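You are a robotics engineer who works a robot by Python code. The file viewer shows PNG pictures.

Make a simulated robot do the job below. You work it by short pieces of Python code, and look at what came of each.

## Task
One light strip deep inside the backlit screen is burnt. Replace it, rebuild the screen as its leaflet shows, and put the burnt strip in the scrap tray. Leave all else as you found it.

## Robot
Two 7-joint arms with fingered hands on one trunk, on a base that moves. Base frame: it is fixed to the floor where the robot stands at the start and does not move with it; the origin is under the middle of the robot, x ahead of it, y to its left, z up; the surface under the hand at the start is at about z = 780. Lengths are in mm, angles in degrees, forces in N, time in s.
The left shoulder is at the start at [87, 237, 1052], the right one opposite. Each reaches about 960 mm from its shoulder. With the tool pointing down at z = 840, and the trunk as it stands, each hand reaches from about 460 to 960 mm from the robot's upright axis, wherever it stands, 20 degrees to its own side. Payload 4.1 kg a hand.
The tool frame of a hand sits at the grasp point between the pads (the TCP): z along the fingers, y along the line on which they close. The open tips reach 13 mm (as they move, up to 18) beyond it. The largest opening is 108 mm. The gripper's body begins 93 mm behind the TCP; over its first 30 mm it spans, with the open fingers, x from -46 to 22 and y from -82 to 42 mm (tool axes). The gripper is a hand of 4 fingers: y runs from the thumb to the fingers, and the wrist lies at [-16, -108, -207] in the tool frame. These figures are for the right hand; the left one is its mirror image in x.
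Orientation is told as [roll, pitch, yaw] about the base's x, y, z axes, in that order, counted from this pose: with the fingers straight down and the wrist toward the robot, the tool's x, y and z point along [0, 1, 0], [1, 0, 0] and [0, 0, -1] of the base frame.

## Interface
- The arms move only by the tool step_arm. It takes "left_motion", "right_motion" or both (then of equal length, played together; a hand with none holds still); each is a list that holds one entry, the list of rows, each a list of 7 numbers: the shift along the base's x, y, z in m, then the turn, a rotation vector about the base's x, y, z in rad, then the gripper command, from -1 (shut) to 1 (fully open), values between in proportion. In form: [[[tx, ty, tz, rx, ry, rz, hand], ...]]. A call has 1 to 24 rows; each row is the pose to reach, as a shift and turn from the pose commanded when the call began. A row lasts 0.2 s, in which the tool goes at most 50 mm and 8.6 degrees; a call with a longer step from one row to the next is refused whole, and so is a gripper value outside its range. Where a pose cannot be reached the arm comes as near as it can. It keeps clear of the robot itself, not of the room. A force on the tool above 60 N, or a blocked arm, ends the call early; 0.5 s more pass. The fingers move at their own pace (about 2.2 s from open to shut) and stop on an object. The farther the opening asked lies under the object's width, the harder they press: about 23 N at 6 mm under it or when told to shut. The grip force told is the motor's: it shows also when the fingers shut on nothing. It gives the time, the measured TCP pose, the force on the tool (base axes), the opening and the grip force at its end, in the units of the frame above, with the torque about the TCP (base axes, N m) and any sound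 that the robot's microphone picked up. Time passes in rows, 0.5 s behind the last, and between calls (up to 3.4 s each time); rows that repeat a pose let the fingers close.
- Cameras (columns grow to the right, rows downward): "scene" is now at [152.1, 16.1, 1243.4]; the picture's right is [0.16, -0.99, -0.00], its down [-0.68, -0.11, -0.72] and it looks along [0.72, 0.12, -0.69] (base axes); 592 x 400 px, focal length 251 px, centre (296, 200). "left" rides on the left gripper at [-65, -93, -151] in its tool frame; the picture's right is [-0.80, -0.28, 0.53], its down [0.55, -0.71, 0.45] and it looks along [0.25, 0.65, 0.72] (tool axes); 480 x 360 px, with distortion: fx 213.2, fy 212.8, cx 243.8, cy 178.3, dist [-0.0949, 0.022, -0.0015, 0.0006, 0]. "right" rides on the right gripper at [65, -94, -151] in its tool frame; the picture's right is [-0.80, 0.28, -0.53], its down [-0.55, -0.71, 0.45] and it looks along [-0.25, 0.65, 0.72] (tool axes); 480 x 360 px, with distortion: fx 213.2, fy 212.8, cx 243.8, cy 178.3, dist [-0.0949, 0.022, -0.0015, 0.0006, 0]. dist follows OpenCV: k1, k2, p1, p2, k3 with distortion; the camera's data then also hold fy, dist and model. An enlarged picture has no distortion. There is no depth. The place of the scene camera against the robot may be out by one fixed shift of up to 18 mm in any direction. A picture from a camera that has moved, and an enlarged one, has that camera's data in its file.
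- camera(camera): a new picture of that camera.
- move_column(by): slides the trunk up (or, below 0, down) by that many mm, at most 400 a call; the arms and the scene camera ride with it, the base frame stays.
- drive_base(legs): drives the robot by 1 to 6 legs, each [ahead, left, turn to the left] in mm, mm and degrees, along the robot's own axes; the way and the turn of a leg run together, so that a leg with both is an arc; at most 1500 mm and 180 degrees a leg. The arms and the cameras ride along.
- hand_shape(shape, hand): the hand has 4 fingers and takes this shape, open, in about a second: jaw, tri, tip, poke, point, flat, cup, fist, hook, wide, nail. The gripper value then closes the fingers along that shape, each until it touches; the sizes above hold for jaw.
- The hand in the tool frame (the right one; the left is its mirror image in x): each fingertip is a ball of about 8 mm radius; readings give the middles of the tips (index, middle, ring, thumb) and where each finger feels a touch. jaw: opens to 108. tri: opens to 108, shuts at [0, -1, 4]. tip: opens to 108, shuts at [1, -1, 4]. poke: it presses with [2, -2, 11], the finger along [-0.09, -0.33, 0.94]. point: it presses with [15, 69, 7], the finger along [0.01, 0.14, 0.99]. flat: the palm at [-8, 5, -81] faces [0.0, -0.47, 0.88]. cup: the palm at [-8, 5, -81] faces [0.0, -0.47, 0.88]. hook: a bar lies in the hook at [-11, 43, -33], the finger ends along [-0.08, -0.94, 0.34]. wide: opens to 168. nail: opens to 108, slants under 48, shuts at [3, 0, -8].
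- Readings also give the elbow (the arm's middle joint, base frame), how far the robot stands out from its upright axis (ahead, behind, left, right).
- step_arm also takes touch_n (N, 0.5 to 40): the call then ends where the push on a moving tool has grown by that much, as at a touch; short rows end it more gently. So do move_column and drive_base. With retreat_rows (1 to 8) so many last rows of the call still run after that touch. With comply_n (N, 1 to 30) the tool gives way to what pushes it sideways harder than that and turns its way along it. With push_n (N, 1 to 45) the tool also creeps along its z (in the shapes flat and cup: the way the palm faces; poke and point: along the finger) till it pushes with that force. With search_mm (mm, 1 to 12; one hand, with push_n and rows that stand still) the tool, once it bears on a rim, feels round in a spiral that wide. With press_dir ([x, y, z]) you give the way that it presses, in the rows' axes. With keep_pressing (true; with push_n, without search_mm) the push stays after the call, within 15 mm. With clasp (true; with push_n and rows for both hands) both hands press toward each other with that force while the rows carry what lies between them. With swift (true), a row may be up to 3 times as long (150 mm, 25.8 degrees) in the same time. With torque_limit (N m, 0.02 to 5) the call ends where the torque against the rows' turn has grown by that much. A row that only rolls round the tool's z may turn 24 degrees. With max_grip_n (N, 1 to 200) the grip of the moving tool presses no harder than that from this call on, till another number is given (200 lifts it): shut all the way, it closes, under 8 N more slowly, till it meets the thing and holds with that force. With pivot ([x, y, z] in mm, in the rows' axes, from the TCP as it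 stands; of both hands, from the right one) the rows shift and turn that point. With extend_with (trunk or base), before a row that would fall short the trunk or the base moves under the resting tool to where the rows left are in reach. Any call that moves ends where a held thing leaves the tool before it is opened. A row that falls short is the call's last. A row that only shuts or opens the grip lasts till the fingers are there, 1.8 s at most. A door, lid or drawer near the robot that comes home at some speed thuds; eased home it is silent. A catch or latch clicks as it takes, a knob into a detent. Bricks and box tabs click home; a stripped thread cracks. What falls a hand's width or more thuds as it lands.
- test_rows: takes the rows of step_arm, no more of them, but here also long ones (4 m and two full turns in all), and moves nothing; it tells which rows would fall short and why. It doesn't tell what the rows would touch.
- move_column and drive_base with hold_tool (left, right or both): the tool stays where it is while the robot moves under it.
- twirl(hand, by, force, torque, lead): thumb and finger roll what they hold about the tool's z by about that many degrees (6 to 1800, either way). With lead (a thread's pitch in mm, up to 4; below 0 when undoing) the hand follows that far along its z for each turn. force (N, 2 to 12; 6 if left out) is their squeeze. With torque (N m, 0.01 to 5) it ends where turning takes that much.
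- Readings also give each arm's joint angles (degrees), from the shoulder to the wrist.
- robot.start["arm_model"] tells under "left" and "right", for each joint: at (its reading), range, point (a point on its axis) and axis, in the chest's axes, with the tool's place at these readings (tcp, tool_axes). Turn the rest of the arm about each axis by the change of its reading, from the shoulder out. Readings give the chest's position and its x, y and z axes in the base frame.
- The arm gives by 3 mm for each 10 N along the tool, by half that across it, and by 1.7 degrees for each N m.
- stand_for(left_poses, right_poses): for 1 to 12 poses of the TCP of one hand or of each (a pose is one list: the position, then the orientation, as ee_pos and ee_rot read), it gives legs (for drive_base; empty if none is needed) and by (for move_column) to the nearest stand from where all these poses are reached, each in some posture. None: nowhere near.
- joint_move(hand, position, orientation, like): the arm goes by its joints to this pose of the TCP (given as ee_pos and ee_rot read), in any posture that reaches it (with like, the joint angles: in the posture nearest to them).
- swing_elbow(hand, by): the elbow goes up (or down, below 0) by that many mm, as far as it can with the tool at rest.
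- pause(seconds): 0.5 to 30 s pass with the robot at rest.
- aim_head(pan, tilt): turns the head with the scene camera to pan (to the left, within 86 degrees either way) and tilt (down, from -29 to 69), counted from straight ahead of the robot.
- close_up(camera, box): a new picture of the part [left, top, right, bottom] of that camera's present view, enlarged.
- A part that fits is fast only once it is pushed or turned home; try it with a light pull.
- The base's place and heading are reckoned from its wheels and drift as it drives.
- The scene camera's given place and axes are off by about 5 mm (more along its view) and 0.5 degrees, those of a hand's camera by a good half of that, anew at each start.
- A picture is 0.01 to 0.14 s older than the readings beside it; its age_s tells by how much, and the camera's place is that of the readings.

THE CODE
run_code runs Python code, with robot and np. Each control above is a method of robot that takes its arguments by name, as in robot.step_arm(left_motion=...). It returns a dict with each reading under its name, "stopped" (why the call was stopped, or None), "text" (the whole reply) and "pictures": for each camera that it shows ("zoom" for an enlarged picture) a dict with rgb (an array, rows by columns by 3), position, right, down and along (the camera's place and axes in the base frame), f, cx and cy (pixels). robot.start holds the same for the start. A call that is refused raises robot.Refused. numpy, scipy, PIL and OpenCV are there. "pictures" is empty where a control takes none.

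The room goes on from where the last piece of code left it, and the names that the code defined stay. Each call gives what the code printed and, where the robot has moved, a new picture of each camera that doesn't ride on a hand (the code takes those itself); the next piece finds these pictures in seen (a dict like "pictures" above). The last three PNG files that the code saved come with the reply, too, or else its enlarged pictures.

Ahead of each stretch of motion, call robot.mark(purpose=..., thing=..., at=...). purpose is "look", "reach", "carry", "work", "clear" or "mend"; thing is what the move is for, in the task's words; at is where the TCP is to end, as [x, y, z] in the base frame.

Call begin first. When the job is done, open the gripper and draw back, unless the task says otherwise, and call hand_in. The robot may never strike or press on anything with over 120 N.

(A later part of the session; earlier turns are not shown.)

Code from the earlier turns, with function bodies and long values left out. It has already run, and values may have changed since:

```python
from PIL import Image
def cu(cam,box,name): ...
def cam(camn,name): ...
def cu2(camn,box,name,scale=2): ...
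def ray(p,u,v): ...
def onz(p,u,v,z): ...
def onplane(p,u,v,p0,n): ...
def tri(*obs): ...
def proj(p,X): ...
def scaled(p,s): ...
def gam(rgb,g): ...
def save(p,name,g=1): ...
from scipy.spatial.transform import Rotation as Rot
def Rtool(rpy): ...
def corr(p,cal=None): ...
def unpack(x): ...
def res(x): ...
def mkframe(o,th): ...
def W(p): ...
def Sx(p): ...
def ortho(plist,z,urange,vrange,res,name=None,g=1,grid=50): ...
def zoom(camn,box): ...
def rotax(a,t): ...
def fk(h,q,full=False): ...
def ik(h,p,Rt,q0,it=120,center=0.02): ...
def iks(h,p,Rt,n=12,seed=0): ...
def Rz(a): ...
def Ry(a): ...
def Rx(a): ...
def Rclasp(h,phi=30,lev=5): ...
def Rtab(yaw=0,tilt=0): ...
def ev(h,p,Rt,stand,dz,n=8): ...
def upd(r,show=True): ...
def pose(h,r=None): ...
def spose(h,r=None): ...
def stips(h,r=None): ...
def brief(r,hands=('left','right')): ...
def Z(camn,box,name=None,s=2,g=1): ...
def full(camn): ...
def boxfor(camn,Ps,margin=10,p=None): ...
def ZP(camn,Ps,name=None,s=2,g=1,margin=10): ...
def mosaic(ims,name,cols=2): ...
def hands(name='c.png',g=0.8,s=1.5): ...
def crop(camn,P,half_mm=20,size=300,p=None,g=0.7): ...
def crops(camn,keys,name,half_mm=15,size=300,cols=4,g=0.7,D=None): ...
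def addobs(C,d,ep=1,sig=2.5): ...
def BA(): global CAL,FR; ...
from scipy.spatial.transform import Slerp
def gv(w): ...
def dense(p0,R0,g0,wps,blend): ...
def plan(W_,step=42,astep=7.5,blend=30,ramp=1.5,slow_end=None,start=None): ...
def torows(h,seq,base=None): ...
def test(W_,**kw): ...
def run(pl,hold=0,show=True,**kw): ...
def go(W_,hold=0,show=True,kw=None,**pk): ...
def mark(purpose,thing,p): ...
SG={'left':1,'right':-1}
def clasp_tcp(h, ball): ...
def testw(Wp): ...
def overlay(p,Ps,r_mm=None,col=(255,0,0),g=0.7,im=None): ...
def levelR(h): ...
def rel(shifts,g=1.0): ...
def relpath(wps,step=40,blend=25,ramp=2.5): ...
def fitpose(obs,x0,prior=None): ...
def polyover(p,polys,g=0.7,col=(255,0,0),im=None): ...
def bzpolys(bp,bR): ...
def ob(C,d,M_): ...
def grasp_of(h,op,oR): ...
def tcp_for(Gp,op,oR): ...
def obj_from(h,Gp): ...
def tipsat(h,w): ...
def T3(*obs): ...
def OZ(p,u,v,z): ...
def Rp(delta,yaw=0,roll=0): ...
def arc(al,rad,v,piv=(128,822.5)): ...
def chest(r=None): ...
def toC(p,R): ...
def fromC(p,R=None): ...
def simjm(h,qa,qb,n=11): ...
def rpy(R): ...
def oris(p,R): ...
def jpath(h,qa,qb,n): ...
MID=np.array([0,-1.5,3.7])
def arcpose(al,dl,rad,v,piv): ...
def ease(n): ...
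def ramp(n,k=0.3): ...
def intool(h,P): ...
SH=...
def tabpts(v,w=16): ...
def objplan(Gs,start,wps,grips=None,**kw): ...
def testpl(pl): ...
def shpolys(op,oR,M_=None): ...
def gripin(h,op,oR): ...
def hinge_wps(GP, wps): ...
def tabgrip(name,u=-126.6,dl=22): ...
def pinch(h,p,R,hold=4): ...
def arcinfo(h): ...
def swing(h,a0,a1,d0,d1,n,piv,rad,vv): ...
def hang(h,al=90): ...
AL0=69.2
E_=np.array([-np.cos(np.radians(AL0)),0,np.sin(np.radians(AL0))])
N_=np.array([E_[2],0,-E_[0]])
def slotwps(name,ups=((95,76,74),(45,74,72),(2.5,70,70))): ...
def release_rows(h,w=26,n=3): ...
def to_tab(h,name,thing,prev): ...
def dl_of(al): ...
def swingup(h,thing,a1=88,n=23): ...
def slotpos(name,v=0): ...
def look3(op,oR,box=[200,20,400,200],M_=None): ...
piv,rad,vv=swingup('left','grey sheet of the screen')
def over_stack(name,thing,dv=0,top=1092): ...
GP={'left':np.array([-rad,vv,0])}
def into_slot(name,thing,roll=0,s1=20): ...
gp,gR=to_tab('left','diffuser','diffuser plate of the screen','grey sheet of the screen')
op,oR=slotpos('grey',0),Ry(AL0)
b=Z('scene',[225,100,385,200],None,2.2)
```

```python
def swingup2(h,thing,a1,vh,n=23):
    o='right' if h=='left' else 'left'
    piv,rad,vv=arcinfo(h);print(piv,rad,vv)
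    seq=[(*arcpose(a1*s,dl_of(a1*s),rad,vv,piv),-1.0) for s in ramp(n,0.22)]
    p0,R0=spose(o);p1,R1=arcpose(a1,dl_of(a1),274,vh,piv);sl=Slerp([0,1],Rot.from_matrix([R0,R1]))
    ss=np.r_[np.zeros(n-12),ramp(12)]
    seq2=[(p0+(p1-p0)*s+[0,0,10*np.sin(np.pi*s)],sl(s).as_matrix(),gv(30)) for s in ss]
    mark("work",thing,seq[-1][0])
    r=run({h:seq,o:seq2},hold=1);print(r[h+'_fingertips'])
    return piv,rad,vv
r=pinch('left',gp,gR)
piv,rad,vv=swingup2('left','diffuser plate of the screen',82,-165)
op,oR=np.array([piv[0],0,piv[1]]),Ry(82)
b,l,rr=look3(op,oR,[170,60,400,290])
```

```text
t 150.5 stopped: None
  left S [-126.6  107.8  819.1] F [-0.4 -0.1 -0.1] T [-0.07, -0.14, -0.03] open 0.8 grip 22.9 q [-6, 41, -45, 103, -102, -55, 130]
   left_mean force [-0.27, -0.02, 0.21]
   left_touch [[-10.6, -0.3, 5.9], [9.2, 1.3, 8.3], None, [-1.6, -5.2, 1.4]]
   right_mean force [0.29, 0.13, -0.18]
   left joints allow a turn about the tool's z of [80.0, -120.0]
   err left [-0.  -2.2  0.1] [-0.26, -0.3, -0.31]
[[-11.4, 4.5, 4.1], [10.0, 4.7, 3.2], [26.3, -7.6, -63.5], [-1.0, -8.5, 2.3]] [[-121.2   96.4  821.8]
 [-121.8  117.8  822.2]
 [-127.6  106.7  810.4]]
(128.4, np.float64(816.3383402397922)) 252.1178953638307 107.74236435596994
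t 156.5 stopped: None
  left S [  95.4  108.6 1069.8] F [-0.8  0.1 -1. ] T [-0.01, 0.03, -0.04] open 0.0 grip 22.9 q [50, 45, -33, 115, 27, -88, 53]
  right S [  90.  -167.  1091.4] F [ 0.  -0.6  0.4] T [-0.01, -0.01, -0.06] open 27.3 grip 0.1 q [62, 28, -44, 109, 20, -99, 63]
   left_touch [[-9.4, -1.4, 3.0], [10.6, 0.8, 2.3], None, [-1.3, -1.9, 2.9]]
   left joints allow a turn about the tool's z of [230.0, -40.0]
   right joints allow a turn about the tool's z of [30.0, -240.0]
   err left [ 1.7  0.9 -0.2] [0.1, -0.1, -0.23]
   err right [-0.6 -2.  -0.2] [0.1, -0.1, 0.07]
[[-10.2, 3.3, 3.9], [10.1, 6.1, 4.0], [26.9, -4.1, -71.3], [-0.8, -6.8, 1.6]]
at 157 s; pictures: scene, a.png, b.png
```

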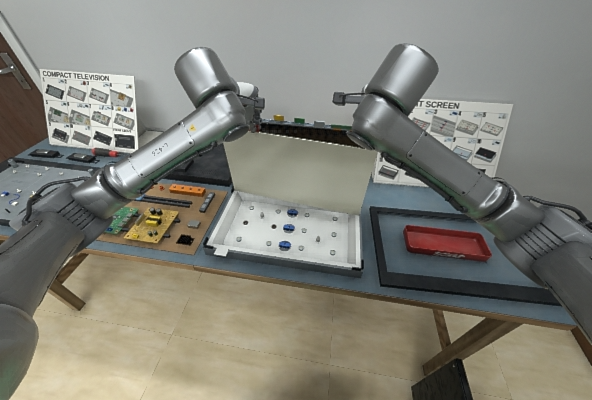

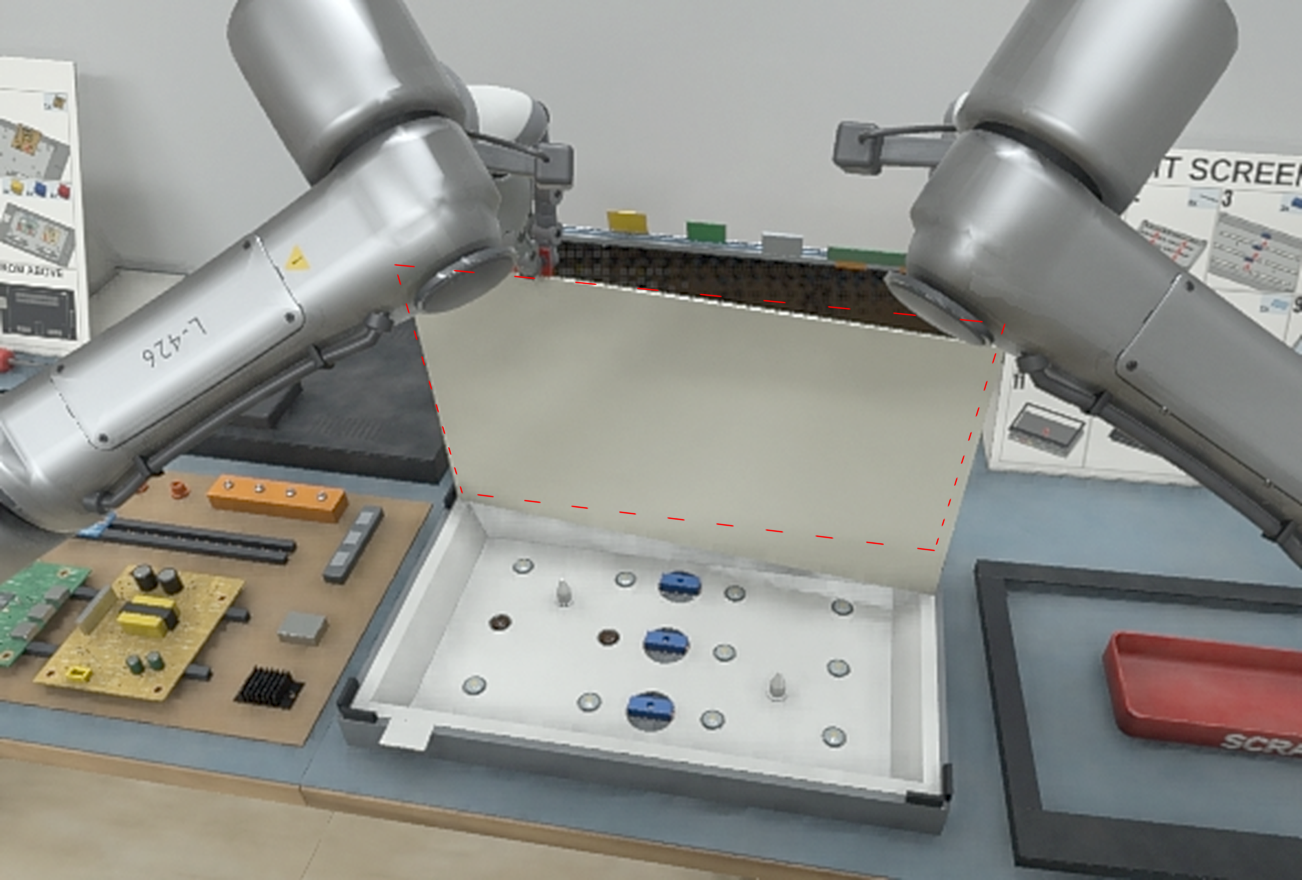

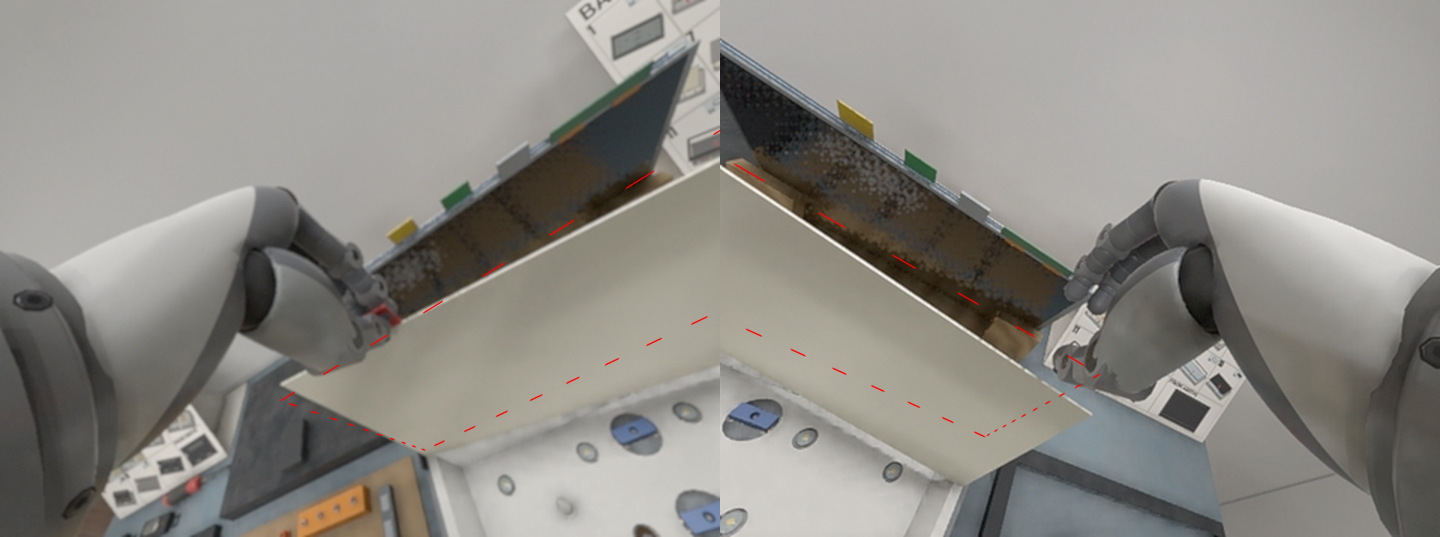

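```python
obs=[(SH['TL'],l,280,385),(SH['BL'],l,435,456),(SH['TR'],rr,372,414),(SH['BR'],rr,242,486),(SH['BL'],b,457,498),(SH['BR'],b,937,592)]
op,oR=fitpose(obs,[110,0,816,0,85,-5])
for k in SH: print(k,op+oR@SH[k])
print((stips('left')-op)@oR,(stips('right')-op)@oR)
c=Z('scene',[215,195,365,275],'c.png',2.5,1.0)
```

```text
fit [97.66, -0.4, 816.74, 4.36, 86.73, -5.56] res [0.2, 1.5, -6.9, 0.2, 1.4, -0.8, 2.1, 0.9, 4.0, 1.7, -2.1, 1.8]
TL [ 107.6  209.8 1054.7]
TR [  61.5 -202.6 1059. ]
BL [120.7 205.8 814.6]
BR [  74.6 -206.6  818.9]
[[-251.4   95.8    5. ]
 [-252.4  116.3    5.6]
 [-323.2  128.8  -24.1]
 [-251.3  104.1   -6.3]] [[-272.8 -157.9   47.3]
 [-273.6 -176.6   50.6]
 [-327.7 -198.9    7.1]
 [-264.  -172.4    4.6]]
at 157 s; pictures: c.png
```

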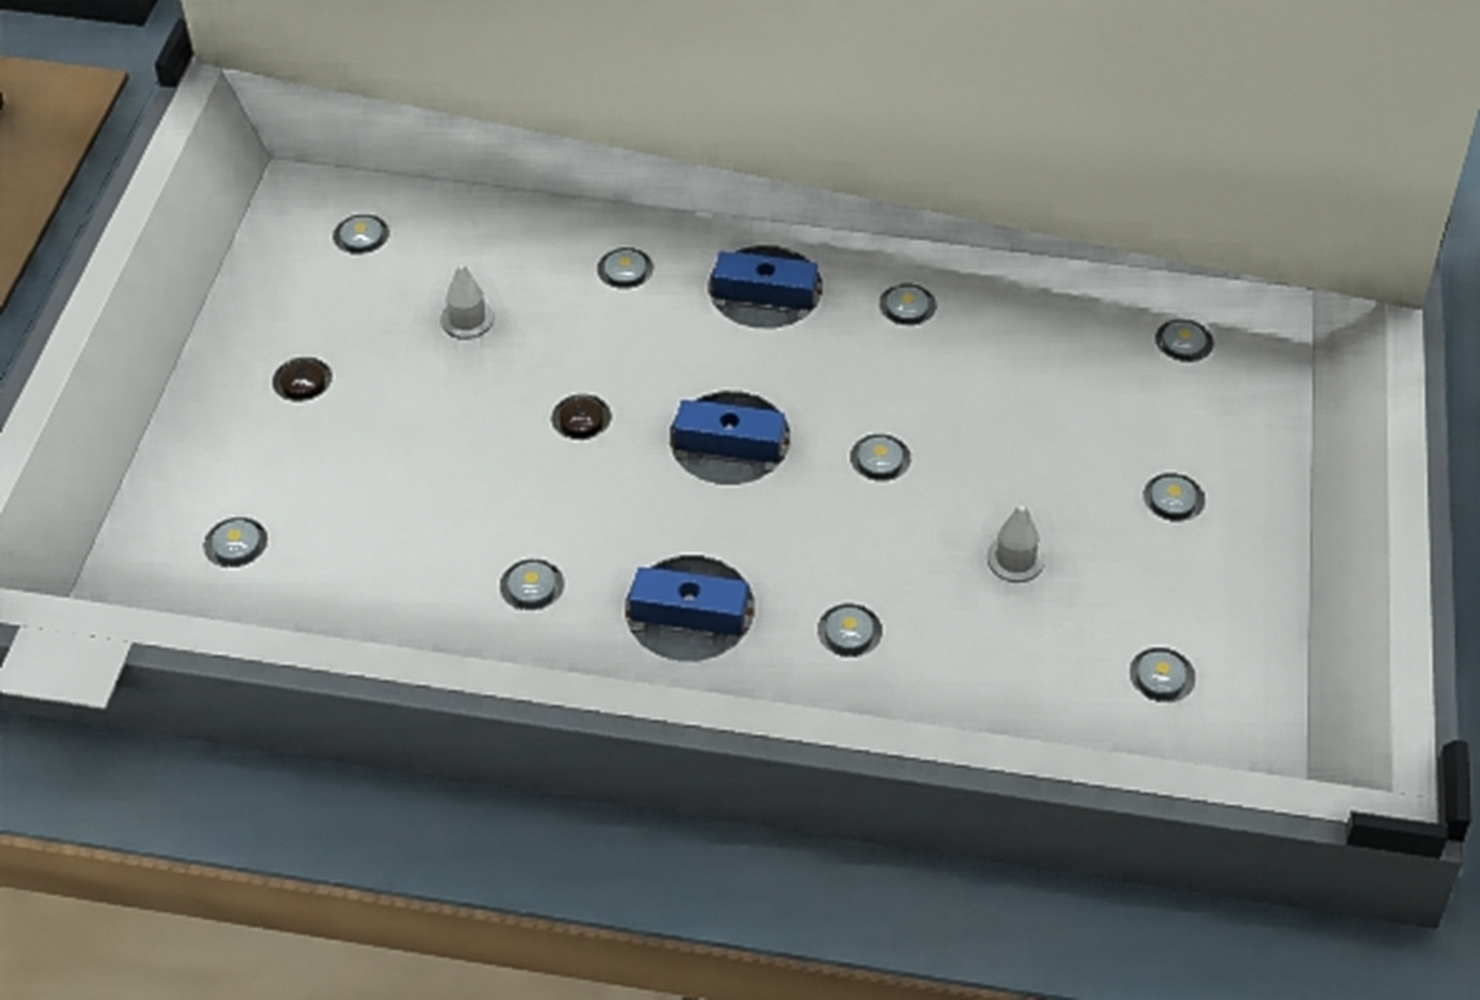

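```python
Rh=Rp(77,yaw=-5)
pa_=op+oR@np.array([-268,-165,0.8])-Rh@MID;pb_=op+oR@np.array([-227,-165,0.8])-Rh@MID
mark("reach","diffuser plate of the screen",pb_)
r=go({'right':[(pa_,Rh,gv(30)),(pb_,Rh,gv(24))]},step=15,blend=8,ramp=1.5)
r=pinch('right',pb_,Rh)
GP={h:gripin(h,op,oR) for h in SG};print(GP)
b,l,rr=look3(op,oR,[170,60,400,290])
```

```text
t 158.2 stopped: None
  right S [  69.1 -161.7 1049.6] F [-0.1 -0.7  2. ] T [-0.03, -0.06, -0.04] open 22.4 grip 0.0 q [60, 26, -46, 110, 18, -104, 68]
   left_touch [[-10.1, 1.0, 3.2], [8.8, -0.6, 1.7], None, [-0.9, -1.5, 2.8]]
   right_touch [None, [-8.7, 35.1, 2.4], None, None]
   right joints allow a turn about the tool's z of [20.0, -240.0]
   err right [ 0.7 -1.   0.5] [-0.21, -0.18, -0.0]
t 159.7 stopped: None
  right S [  66.6 -160.4 1047.9] F [-0.4  1.  -0.8] T [0.04, -0.02, -0.04] open 0.0 grip 23.3 q [60, 25, -46, 110, 18, -104, 68]
   left_mean force [-0.07, 0.94, -1.41]
   left_touch [[-10.8, -0.1, 2.6], [9.7, -0.2, 2.8], None, [-1.5, -1.6, 3.4]]
   right_mean force [-0.09, -0.95, 4.83]
   right joints allow a turn about the tool's z of [20.0, -240.0]
   err right [-1.8  0.4 -1.2] [0.03, 0.3, -0.06]
[[9.9, 3.8, 5.0], [-10.0, 2.5, 1.6], [-27.9, -7.8, -61.8], [1.7, -2.5, 2.9]] [[  72.2 -151.  1043.9]
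 [  68.5 -170.6 1046.9]
 [  64.9 -158.5 1044.5]]
{'left': array([-250.1,  104.5,   -1. ]), 'right': array([-225.9, -164.8,   -1.1])}
at 160 s; pictures: scene, a.png, b.png
```

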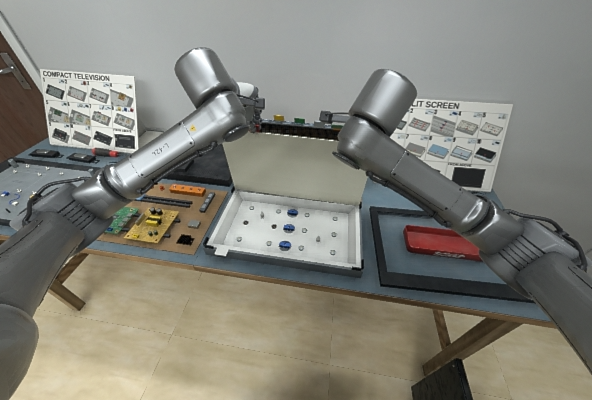

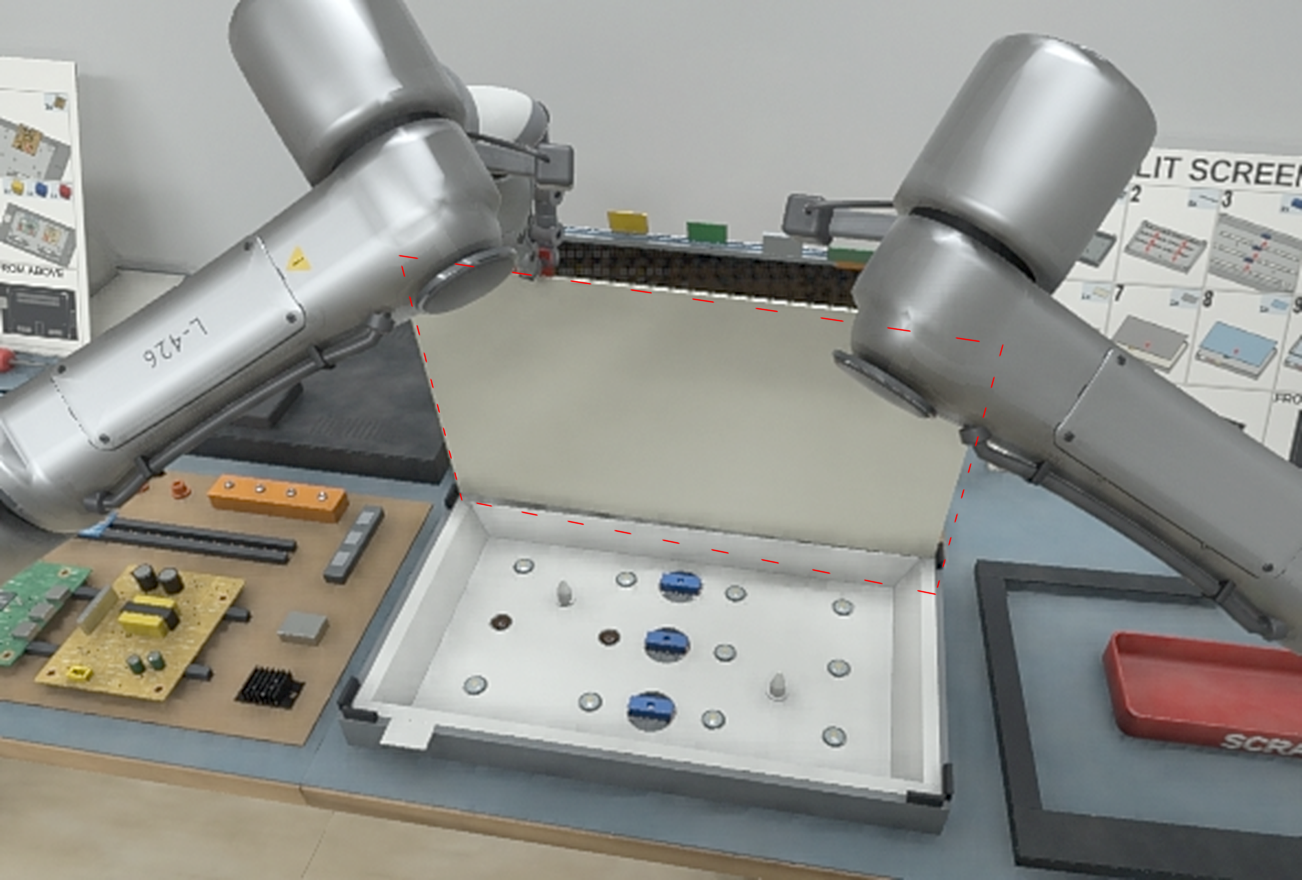

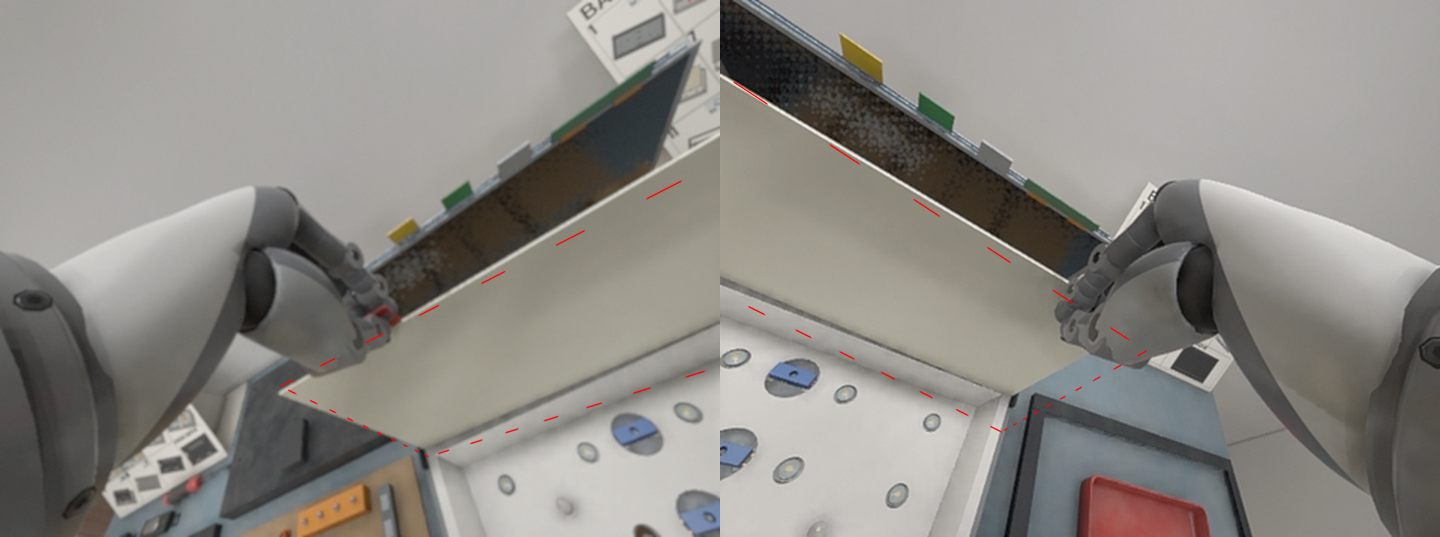

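```python
b,l,rr=look3(np.array([125,0,816.]),Ry(82),[170,60,400,290])
```

```text
at 160 s; pictures: a.png, b.png
```

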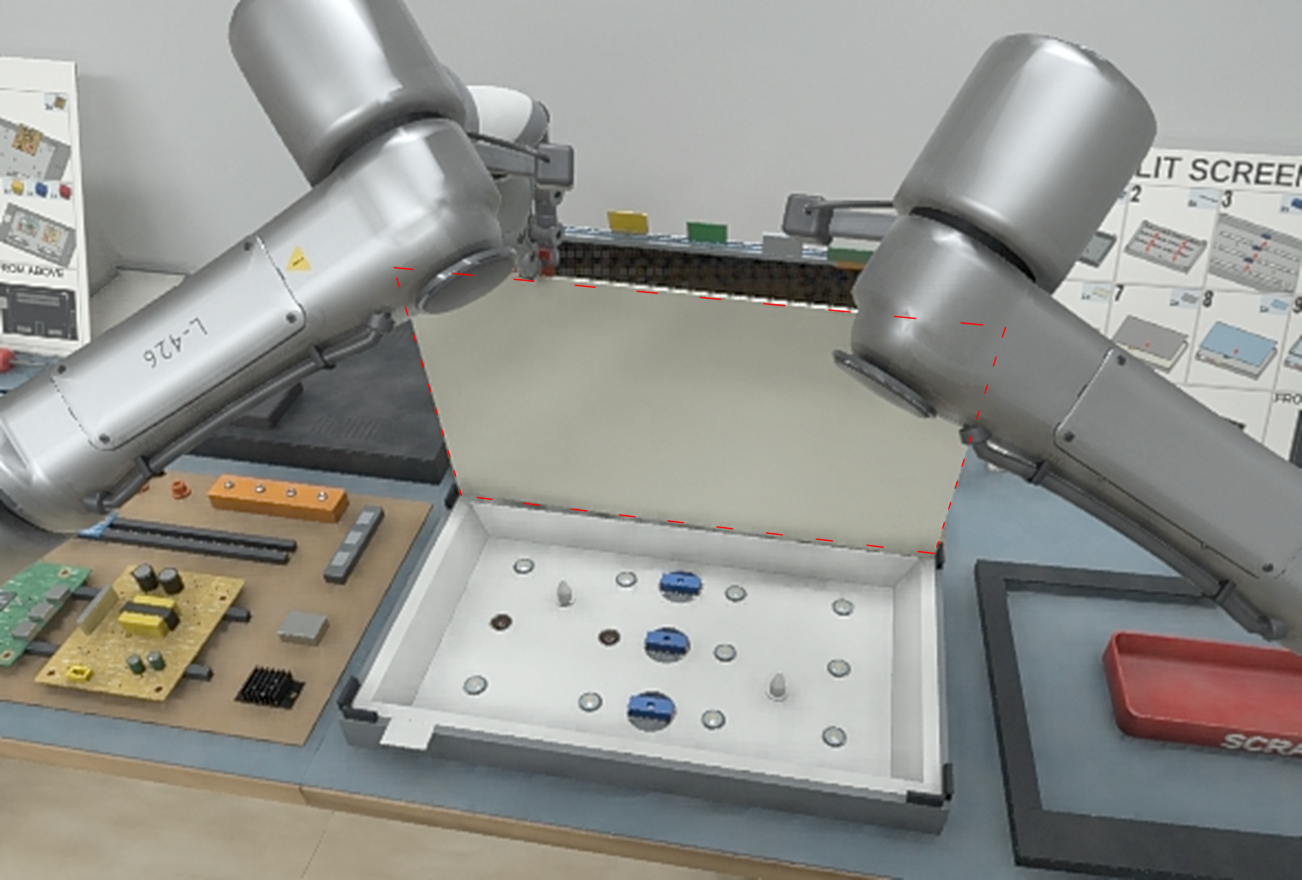

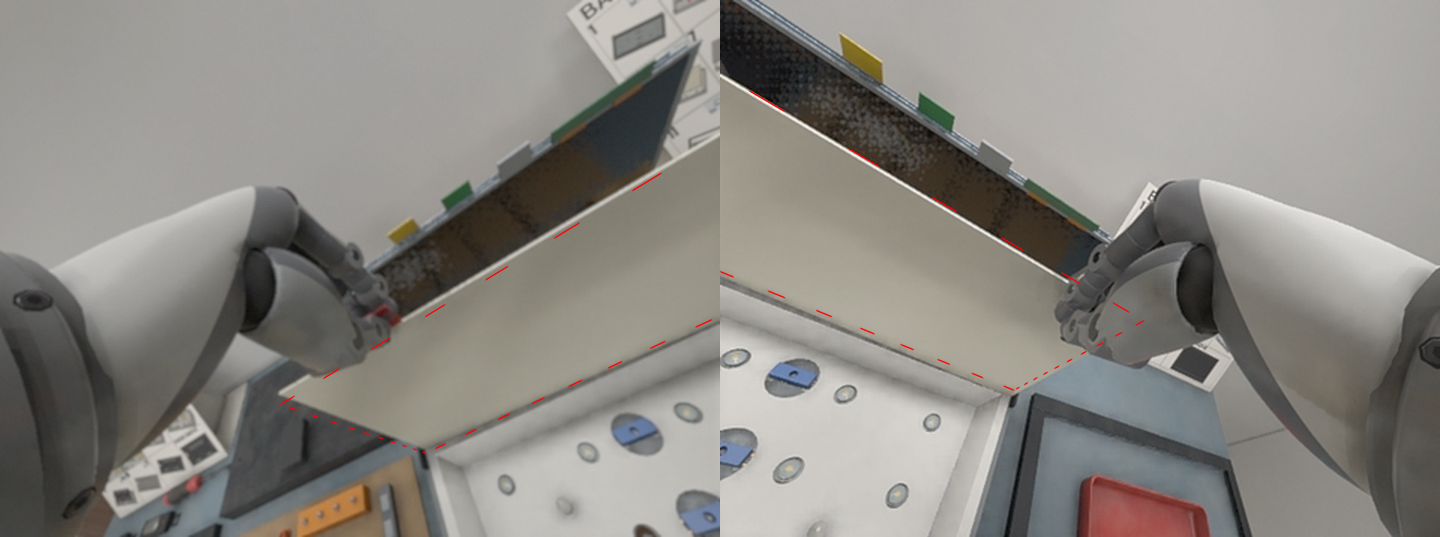

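```python
op,oR=np.array([126.5,0,817.]),Ry(82.3)
Rh=Rp(76);pr_,Rr_=spose('right')
pa_=op+oR@np.array([-266,-165,0.8])-Rh@MID
mark("mend","diffuser plate of the screen",pa_)
r=go({'right':[(pr_+[-6,0,40],Rr_,-1.0),(pa_,Rh,gv(46))]},step=16,blend=12,ramp=1.5,hold=3)
```

```text
t 162.0 stopped: None
  right S [  92.1 -162.9 1085.9] F [-0.  -0.1  0.1] T [-0.03, -0.0, -0.01] open 43.6 grip 0.1 q [63, 27, -43, 107, 22, -100, 62]
   left_mean force [0.14, -0.17, -0.41]
   left_touch [[-11.7, -3.1, 3.5], [10.3, 0.9, 2.6], None, [-1.5, -3.0, 3.7]]
   right_mean force [0.27, 0.15, 0.14]
   right joints allow a turn about the tool's z of [30.0, -230.0]
   err right [-0.1  2.1  1.2] [-0.0, 0.1, 0.04]
at 162 s; pictures: scene
```

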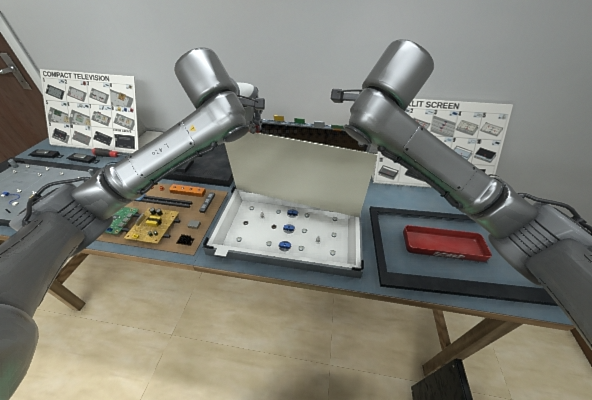

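```python
b,l,rr=look3(op,oR,[170,60,400,290])
```

```text
at 162 s; pictures: a.png, b.png
```

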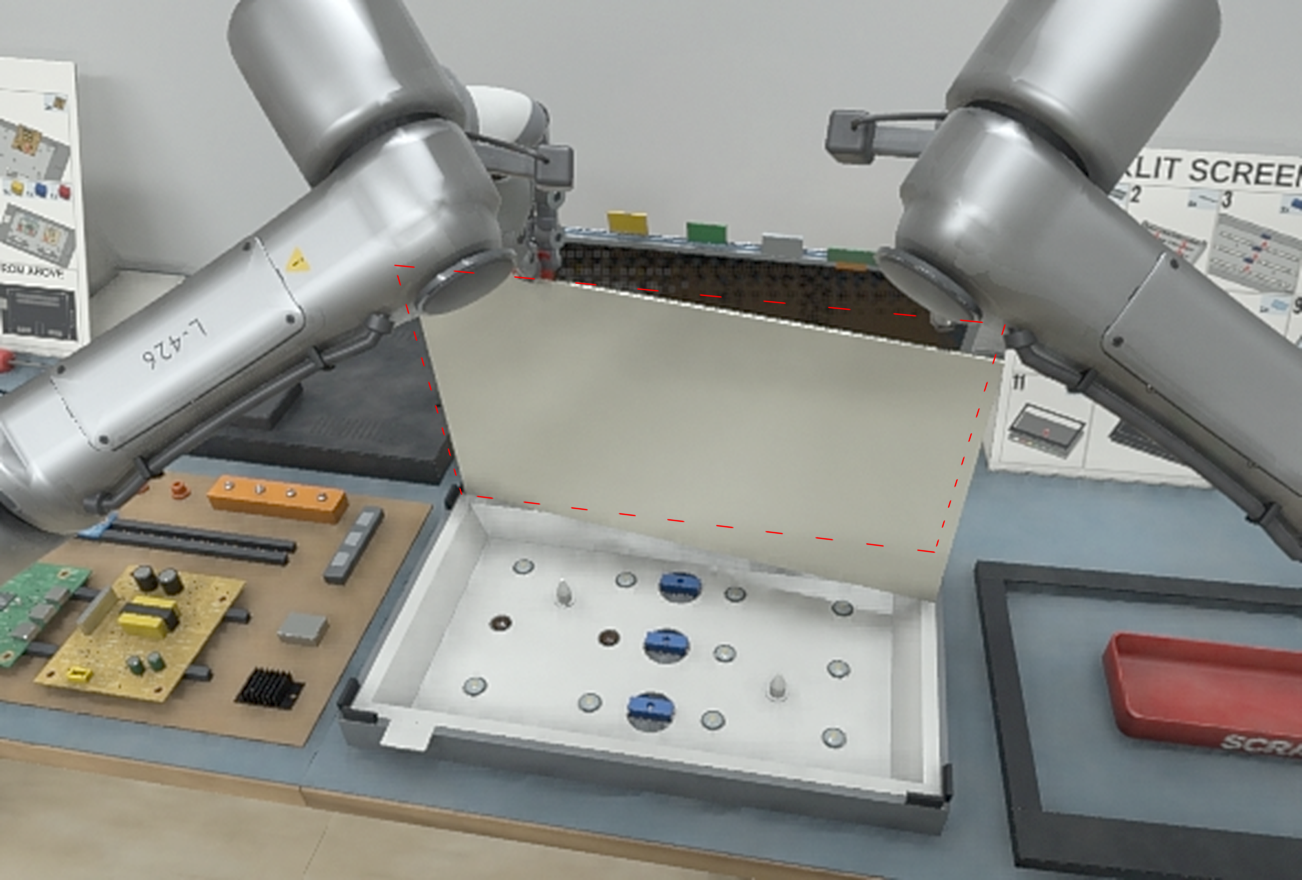

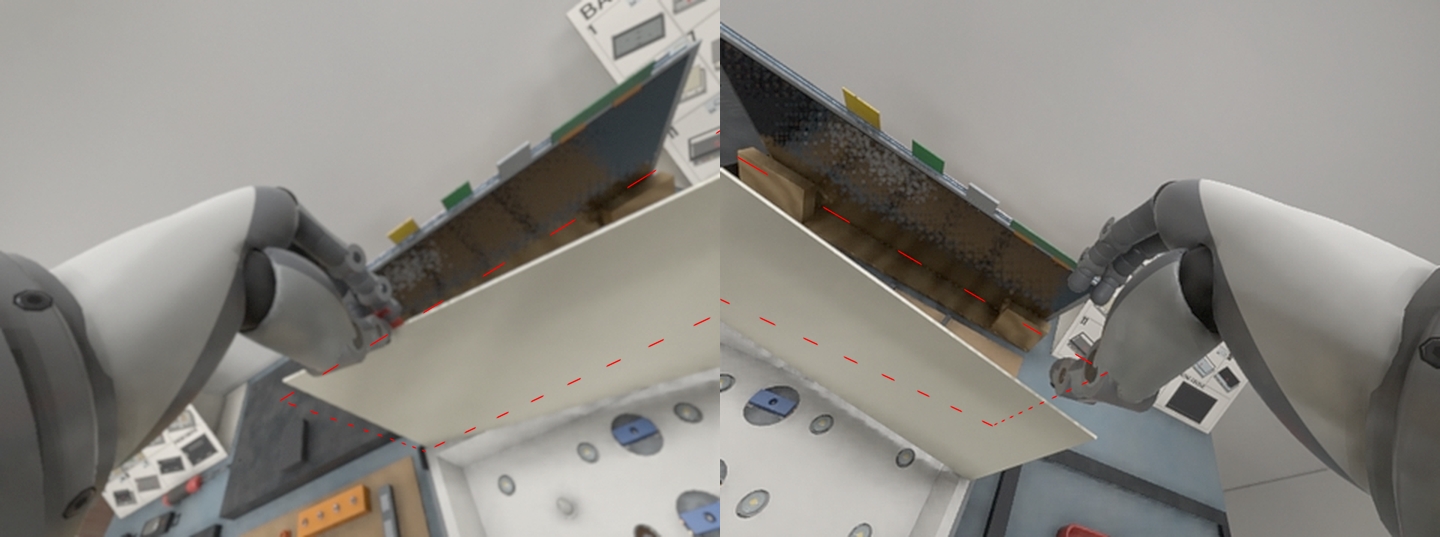

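```python
ims=[]
for i in range(6):
    r=upd(robot.pause(seconds=0.5),False);ims.append(zoom('scene',[215,120,385,235])['rgb']);print(r['time_s'],r['left_fingertips'][:2],r['left_fingertips'][3],r.get('left_mean force'))
mosaic(ims,'a.png',2)
```

```text
162.5 [[-11.8, 2.1, 4.0], [10.9, 5.8, 3.9]] [-1.4, -7.6, 1.8] [0.3, -0.51, -0.1]
163.0 [[-12.6, 2.2, 3.2], [12.2, 4.0, 3.5]] [-1.4, -7.6, 1.8] [-0.61, 0.01, -0.39]
163.5 [[-7.8, 4.2, 4.1], [12.1, 4.3, 4.2]] [-1.4, -7.6, 1.8] [0.32, -0.04, -0.56]
164.1 [[-10.2, 2.6, 4.2], [9.2, 4.4, 2.7]] [-1.4, -7.6, 1.8] [-0.3, 0.08, -0.64]
164.6 [[-12.4, 3.4, 3.4], [9.2, 4.4, 2.7]] [-1.4, -7.6, 1.8] [-0.41, 0.6, -0.93]
165.1 [[-13.1, 3.3, 4.0], [9.2, 4.4, 2.7]] [-1.4, -7.6, 1.8] [0.2, 0.7, -0.52]
at 165 s; pictures: scene, a.png
```

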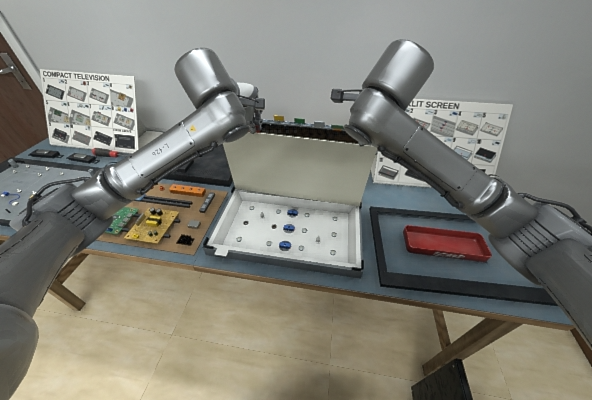

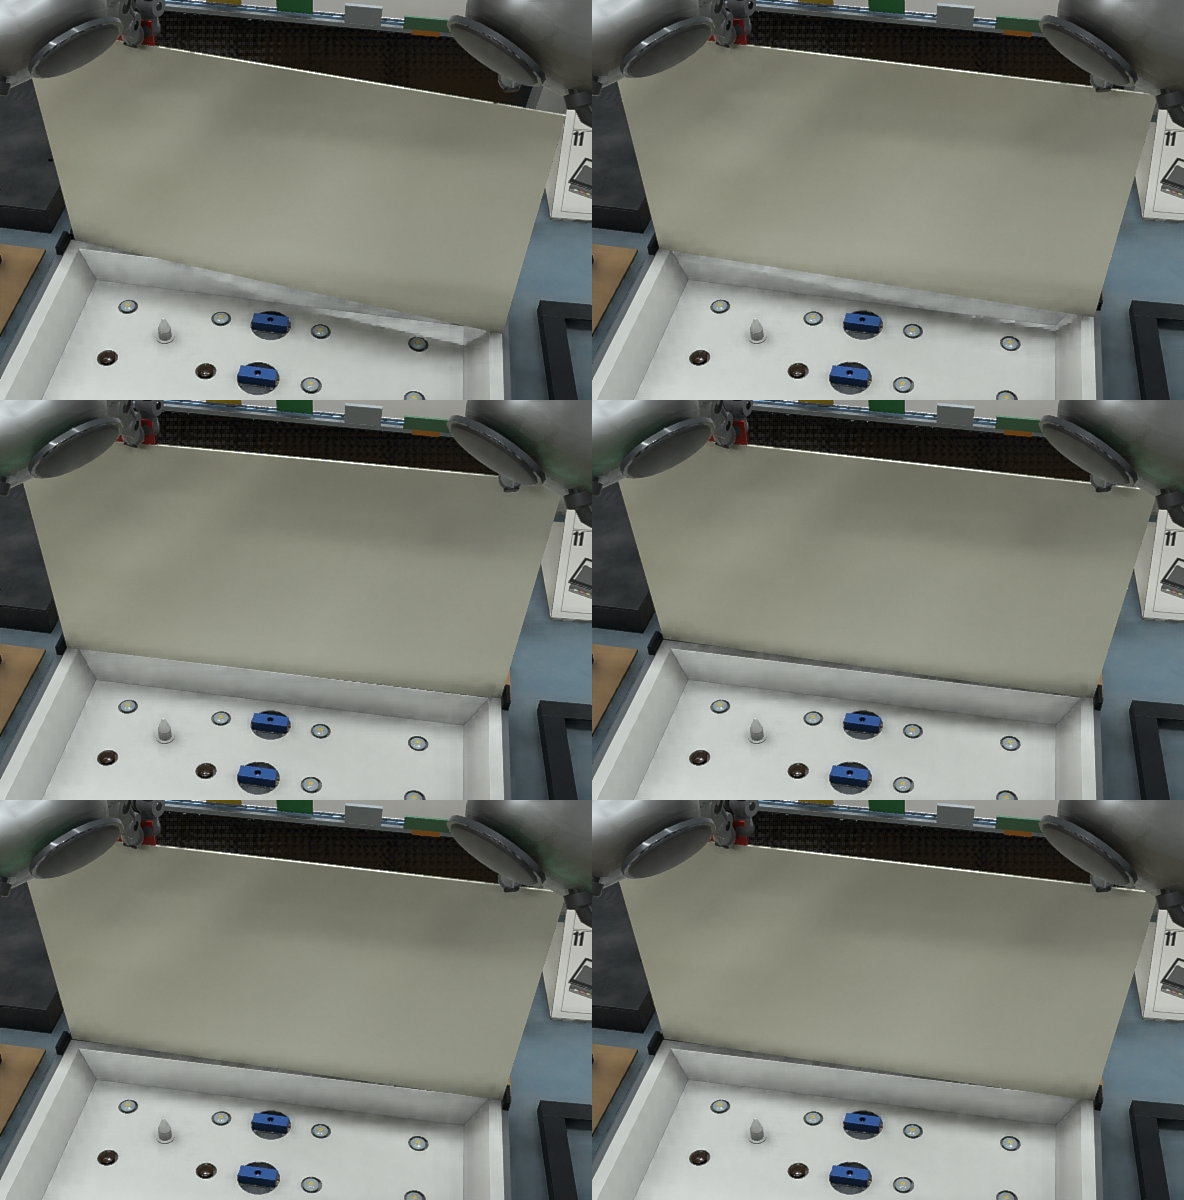

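```python
op,oR=np.array([124,0,817.]),Ry(82.5)
pb_=op+oR@np.array([-226,-165,-3.0])-Rh@MID
pr_,Rr_=spose('right')
mark("reach","diffuser plate of the screen",pb_)
seq=[(pr_+[-2,0,0],Rh,gv(56)),(pr_+[-3,0,-1],Rh,gv(66))]+[(pr_+[-3,0,-1]+(pb_-pr_-[-3,0,-1])*s,Rh,gv(70)) for s in ramp(4)]
r=run({'right':seq})
ok=r.get('right_touch') is None or all(t is None for t in r['right_touch'])
if ok: r=pinch('right',pb_,Rh)
b,l,rr=look3(op,oR,[170,60,400,290])
```

```text
t 166.8 stopped: None
  right S [  92.1 -165.3 1044.9] F [ 0.1 -0.6  0.2] T [0.0, -0.02, -0.01] open 70.6 grip 0.0 q [59, 27, -45, 107, 19, -96, 63]
   left_touch [[-9.5, -0.4, 3.2], [9.0, -1.1, 3.1], None, [-0.6, -2.7, 2.8]]
   right joints allow a turn about the tool's z of [30.0, -230.0]
   err right [ 0.  -0.3  0.3] [-0.0, 0.1, 0.04]
t 168.3 stopped: None
  right S [  91.8 -166.3 1044.8] F [ 0.5  0.4 -0.1] T [-0.04, 0.0, 0.06] open 33.1 grip 0.1 q [59, 27, -45, 107, 19, -96, 63]
   left_mean force [-0.1, 0.28, -0.71]
   left_touch [[-9.1, -2.4, 3.1], [9.0, -1.1, 2.0], None, [-1.1, -2.8, 3.3]]
   right_mean force [-0.02, 0.01, 0.05]
   right joints allow a turn about the tool's z of [30.0, -230.0]
   err right [-0.3 -1.3  0.2] [-0.0, 0.1, 0.04]
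[[8.8, 21.8, 5.3], [-9.2, 22.2, 3.8], [-26.6, -8.2, -60.2], [-1.5, -28.0, 2.7]] [[ 114.2 -157.5 1044.9]
 [ 114.2 -175.5 1046.4]
 [  65.2 -167.8 1035.5]]
at 169 s; pictures: scene, a.png, b.png
```

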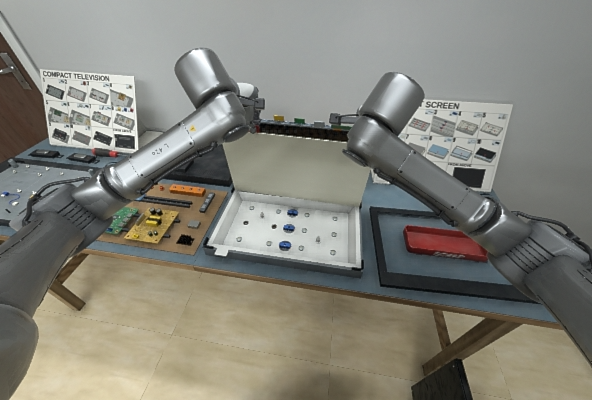

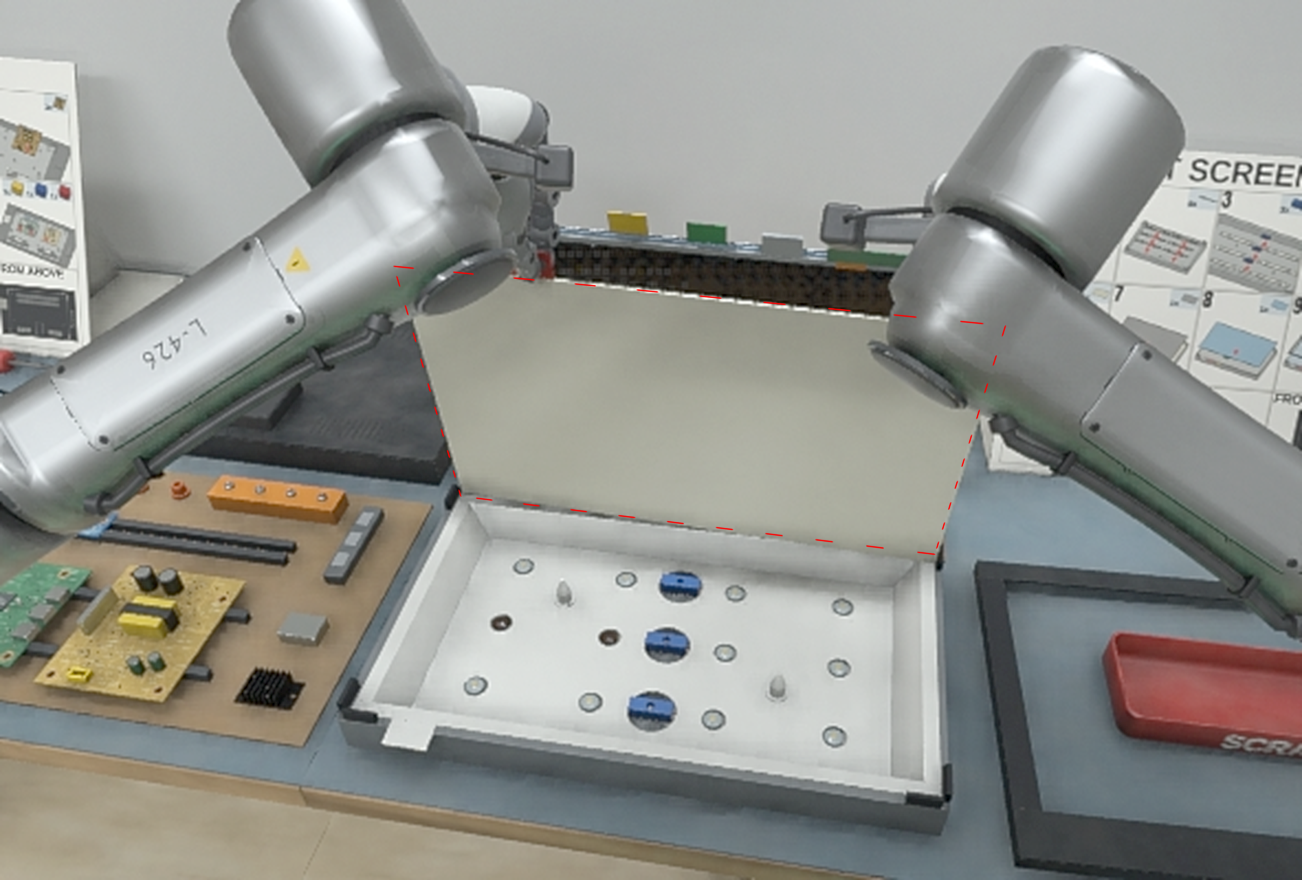

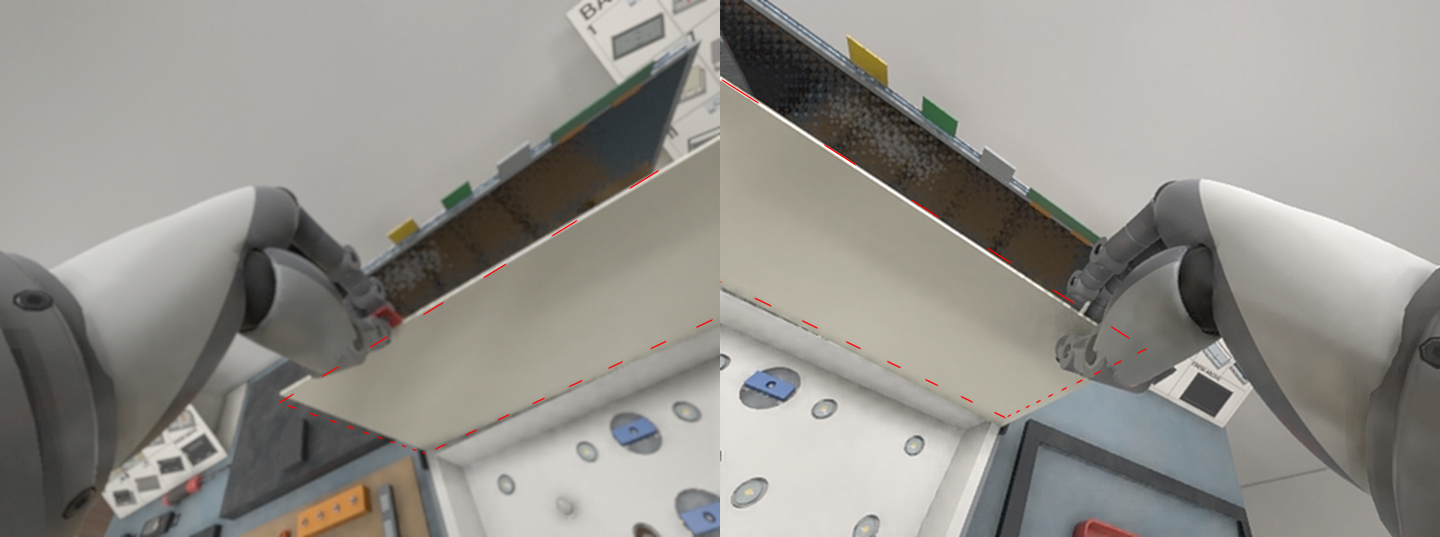

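```python
p_,R_=spose('right')
r=pinch('right',p_,R_,hold=5)
op,oR=np.array([125,0,816.8]),Ry(82.5)
GP={h:gripin(h,op,oR) for h in SG};print(GP)
b,l,rr=look3(op,oR,[170,60,400,290])
```

```text
t 170.8 stopped: None
  right S [  91.9 -166.  1044.5] F [-0.2 -0.2  0.2] T [0.02, 0.03, 0.03] open 0.0 grip 23.1 q [59, 27, -45, 107, 19, -96, 63]
   left_mean force [-0.33, 0.43, -0.53]
   left_touch [[-7.7, -0.9, 3.8], [9.9, 0.2, 2.7], None, [-1.9, -1.1, 2.9]]
   right_mean force [0.04, -0.11, 0.11]
   right_touch [[7.7, -2.9, 4.1], [-9.5, -2.8, 1.8], None, [1.0, -4.1, 4.0]]
   right joints allow a turn about the tool's z of [30.0, -230.0]
   err right [ 0.1  0.3 -0.3] [-0.1, -0.1, -0.22]
[[9.1, 1.7, 3.7], [-9.1, 1.8, 3.2], [-26.9, -4.8, -70.0], [0.5, -10.3, 3.3]] [[  94.4 -156.9 1041.3]
 [  94.4 -175.1 1041.8]
 [  82.7 -165.5 1038.8]]
{'left': array([-250.5,  107.5,    2.4]), 'right': array([-226.2, -166. ,   -4.2])}
at 171 s; pictures: scene, a.png, b.png
```

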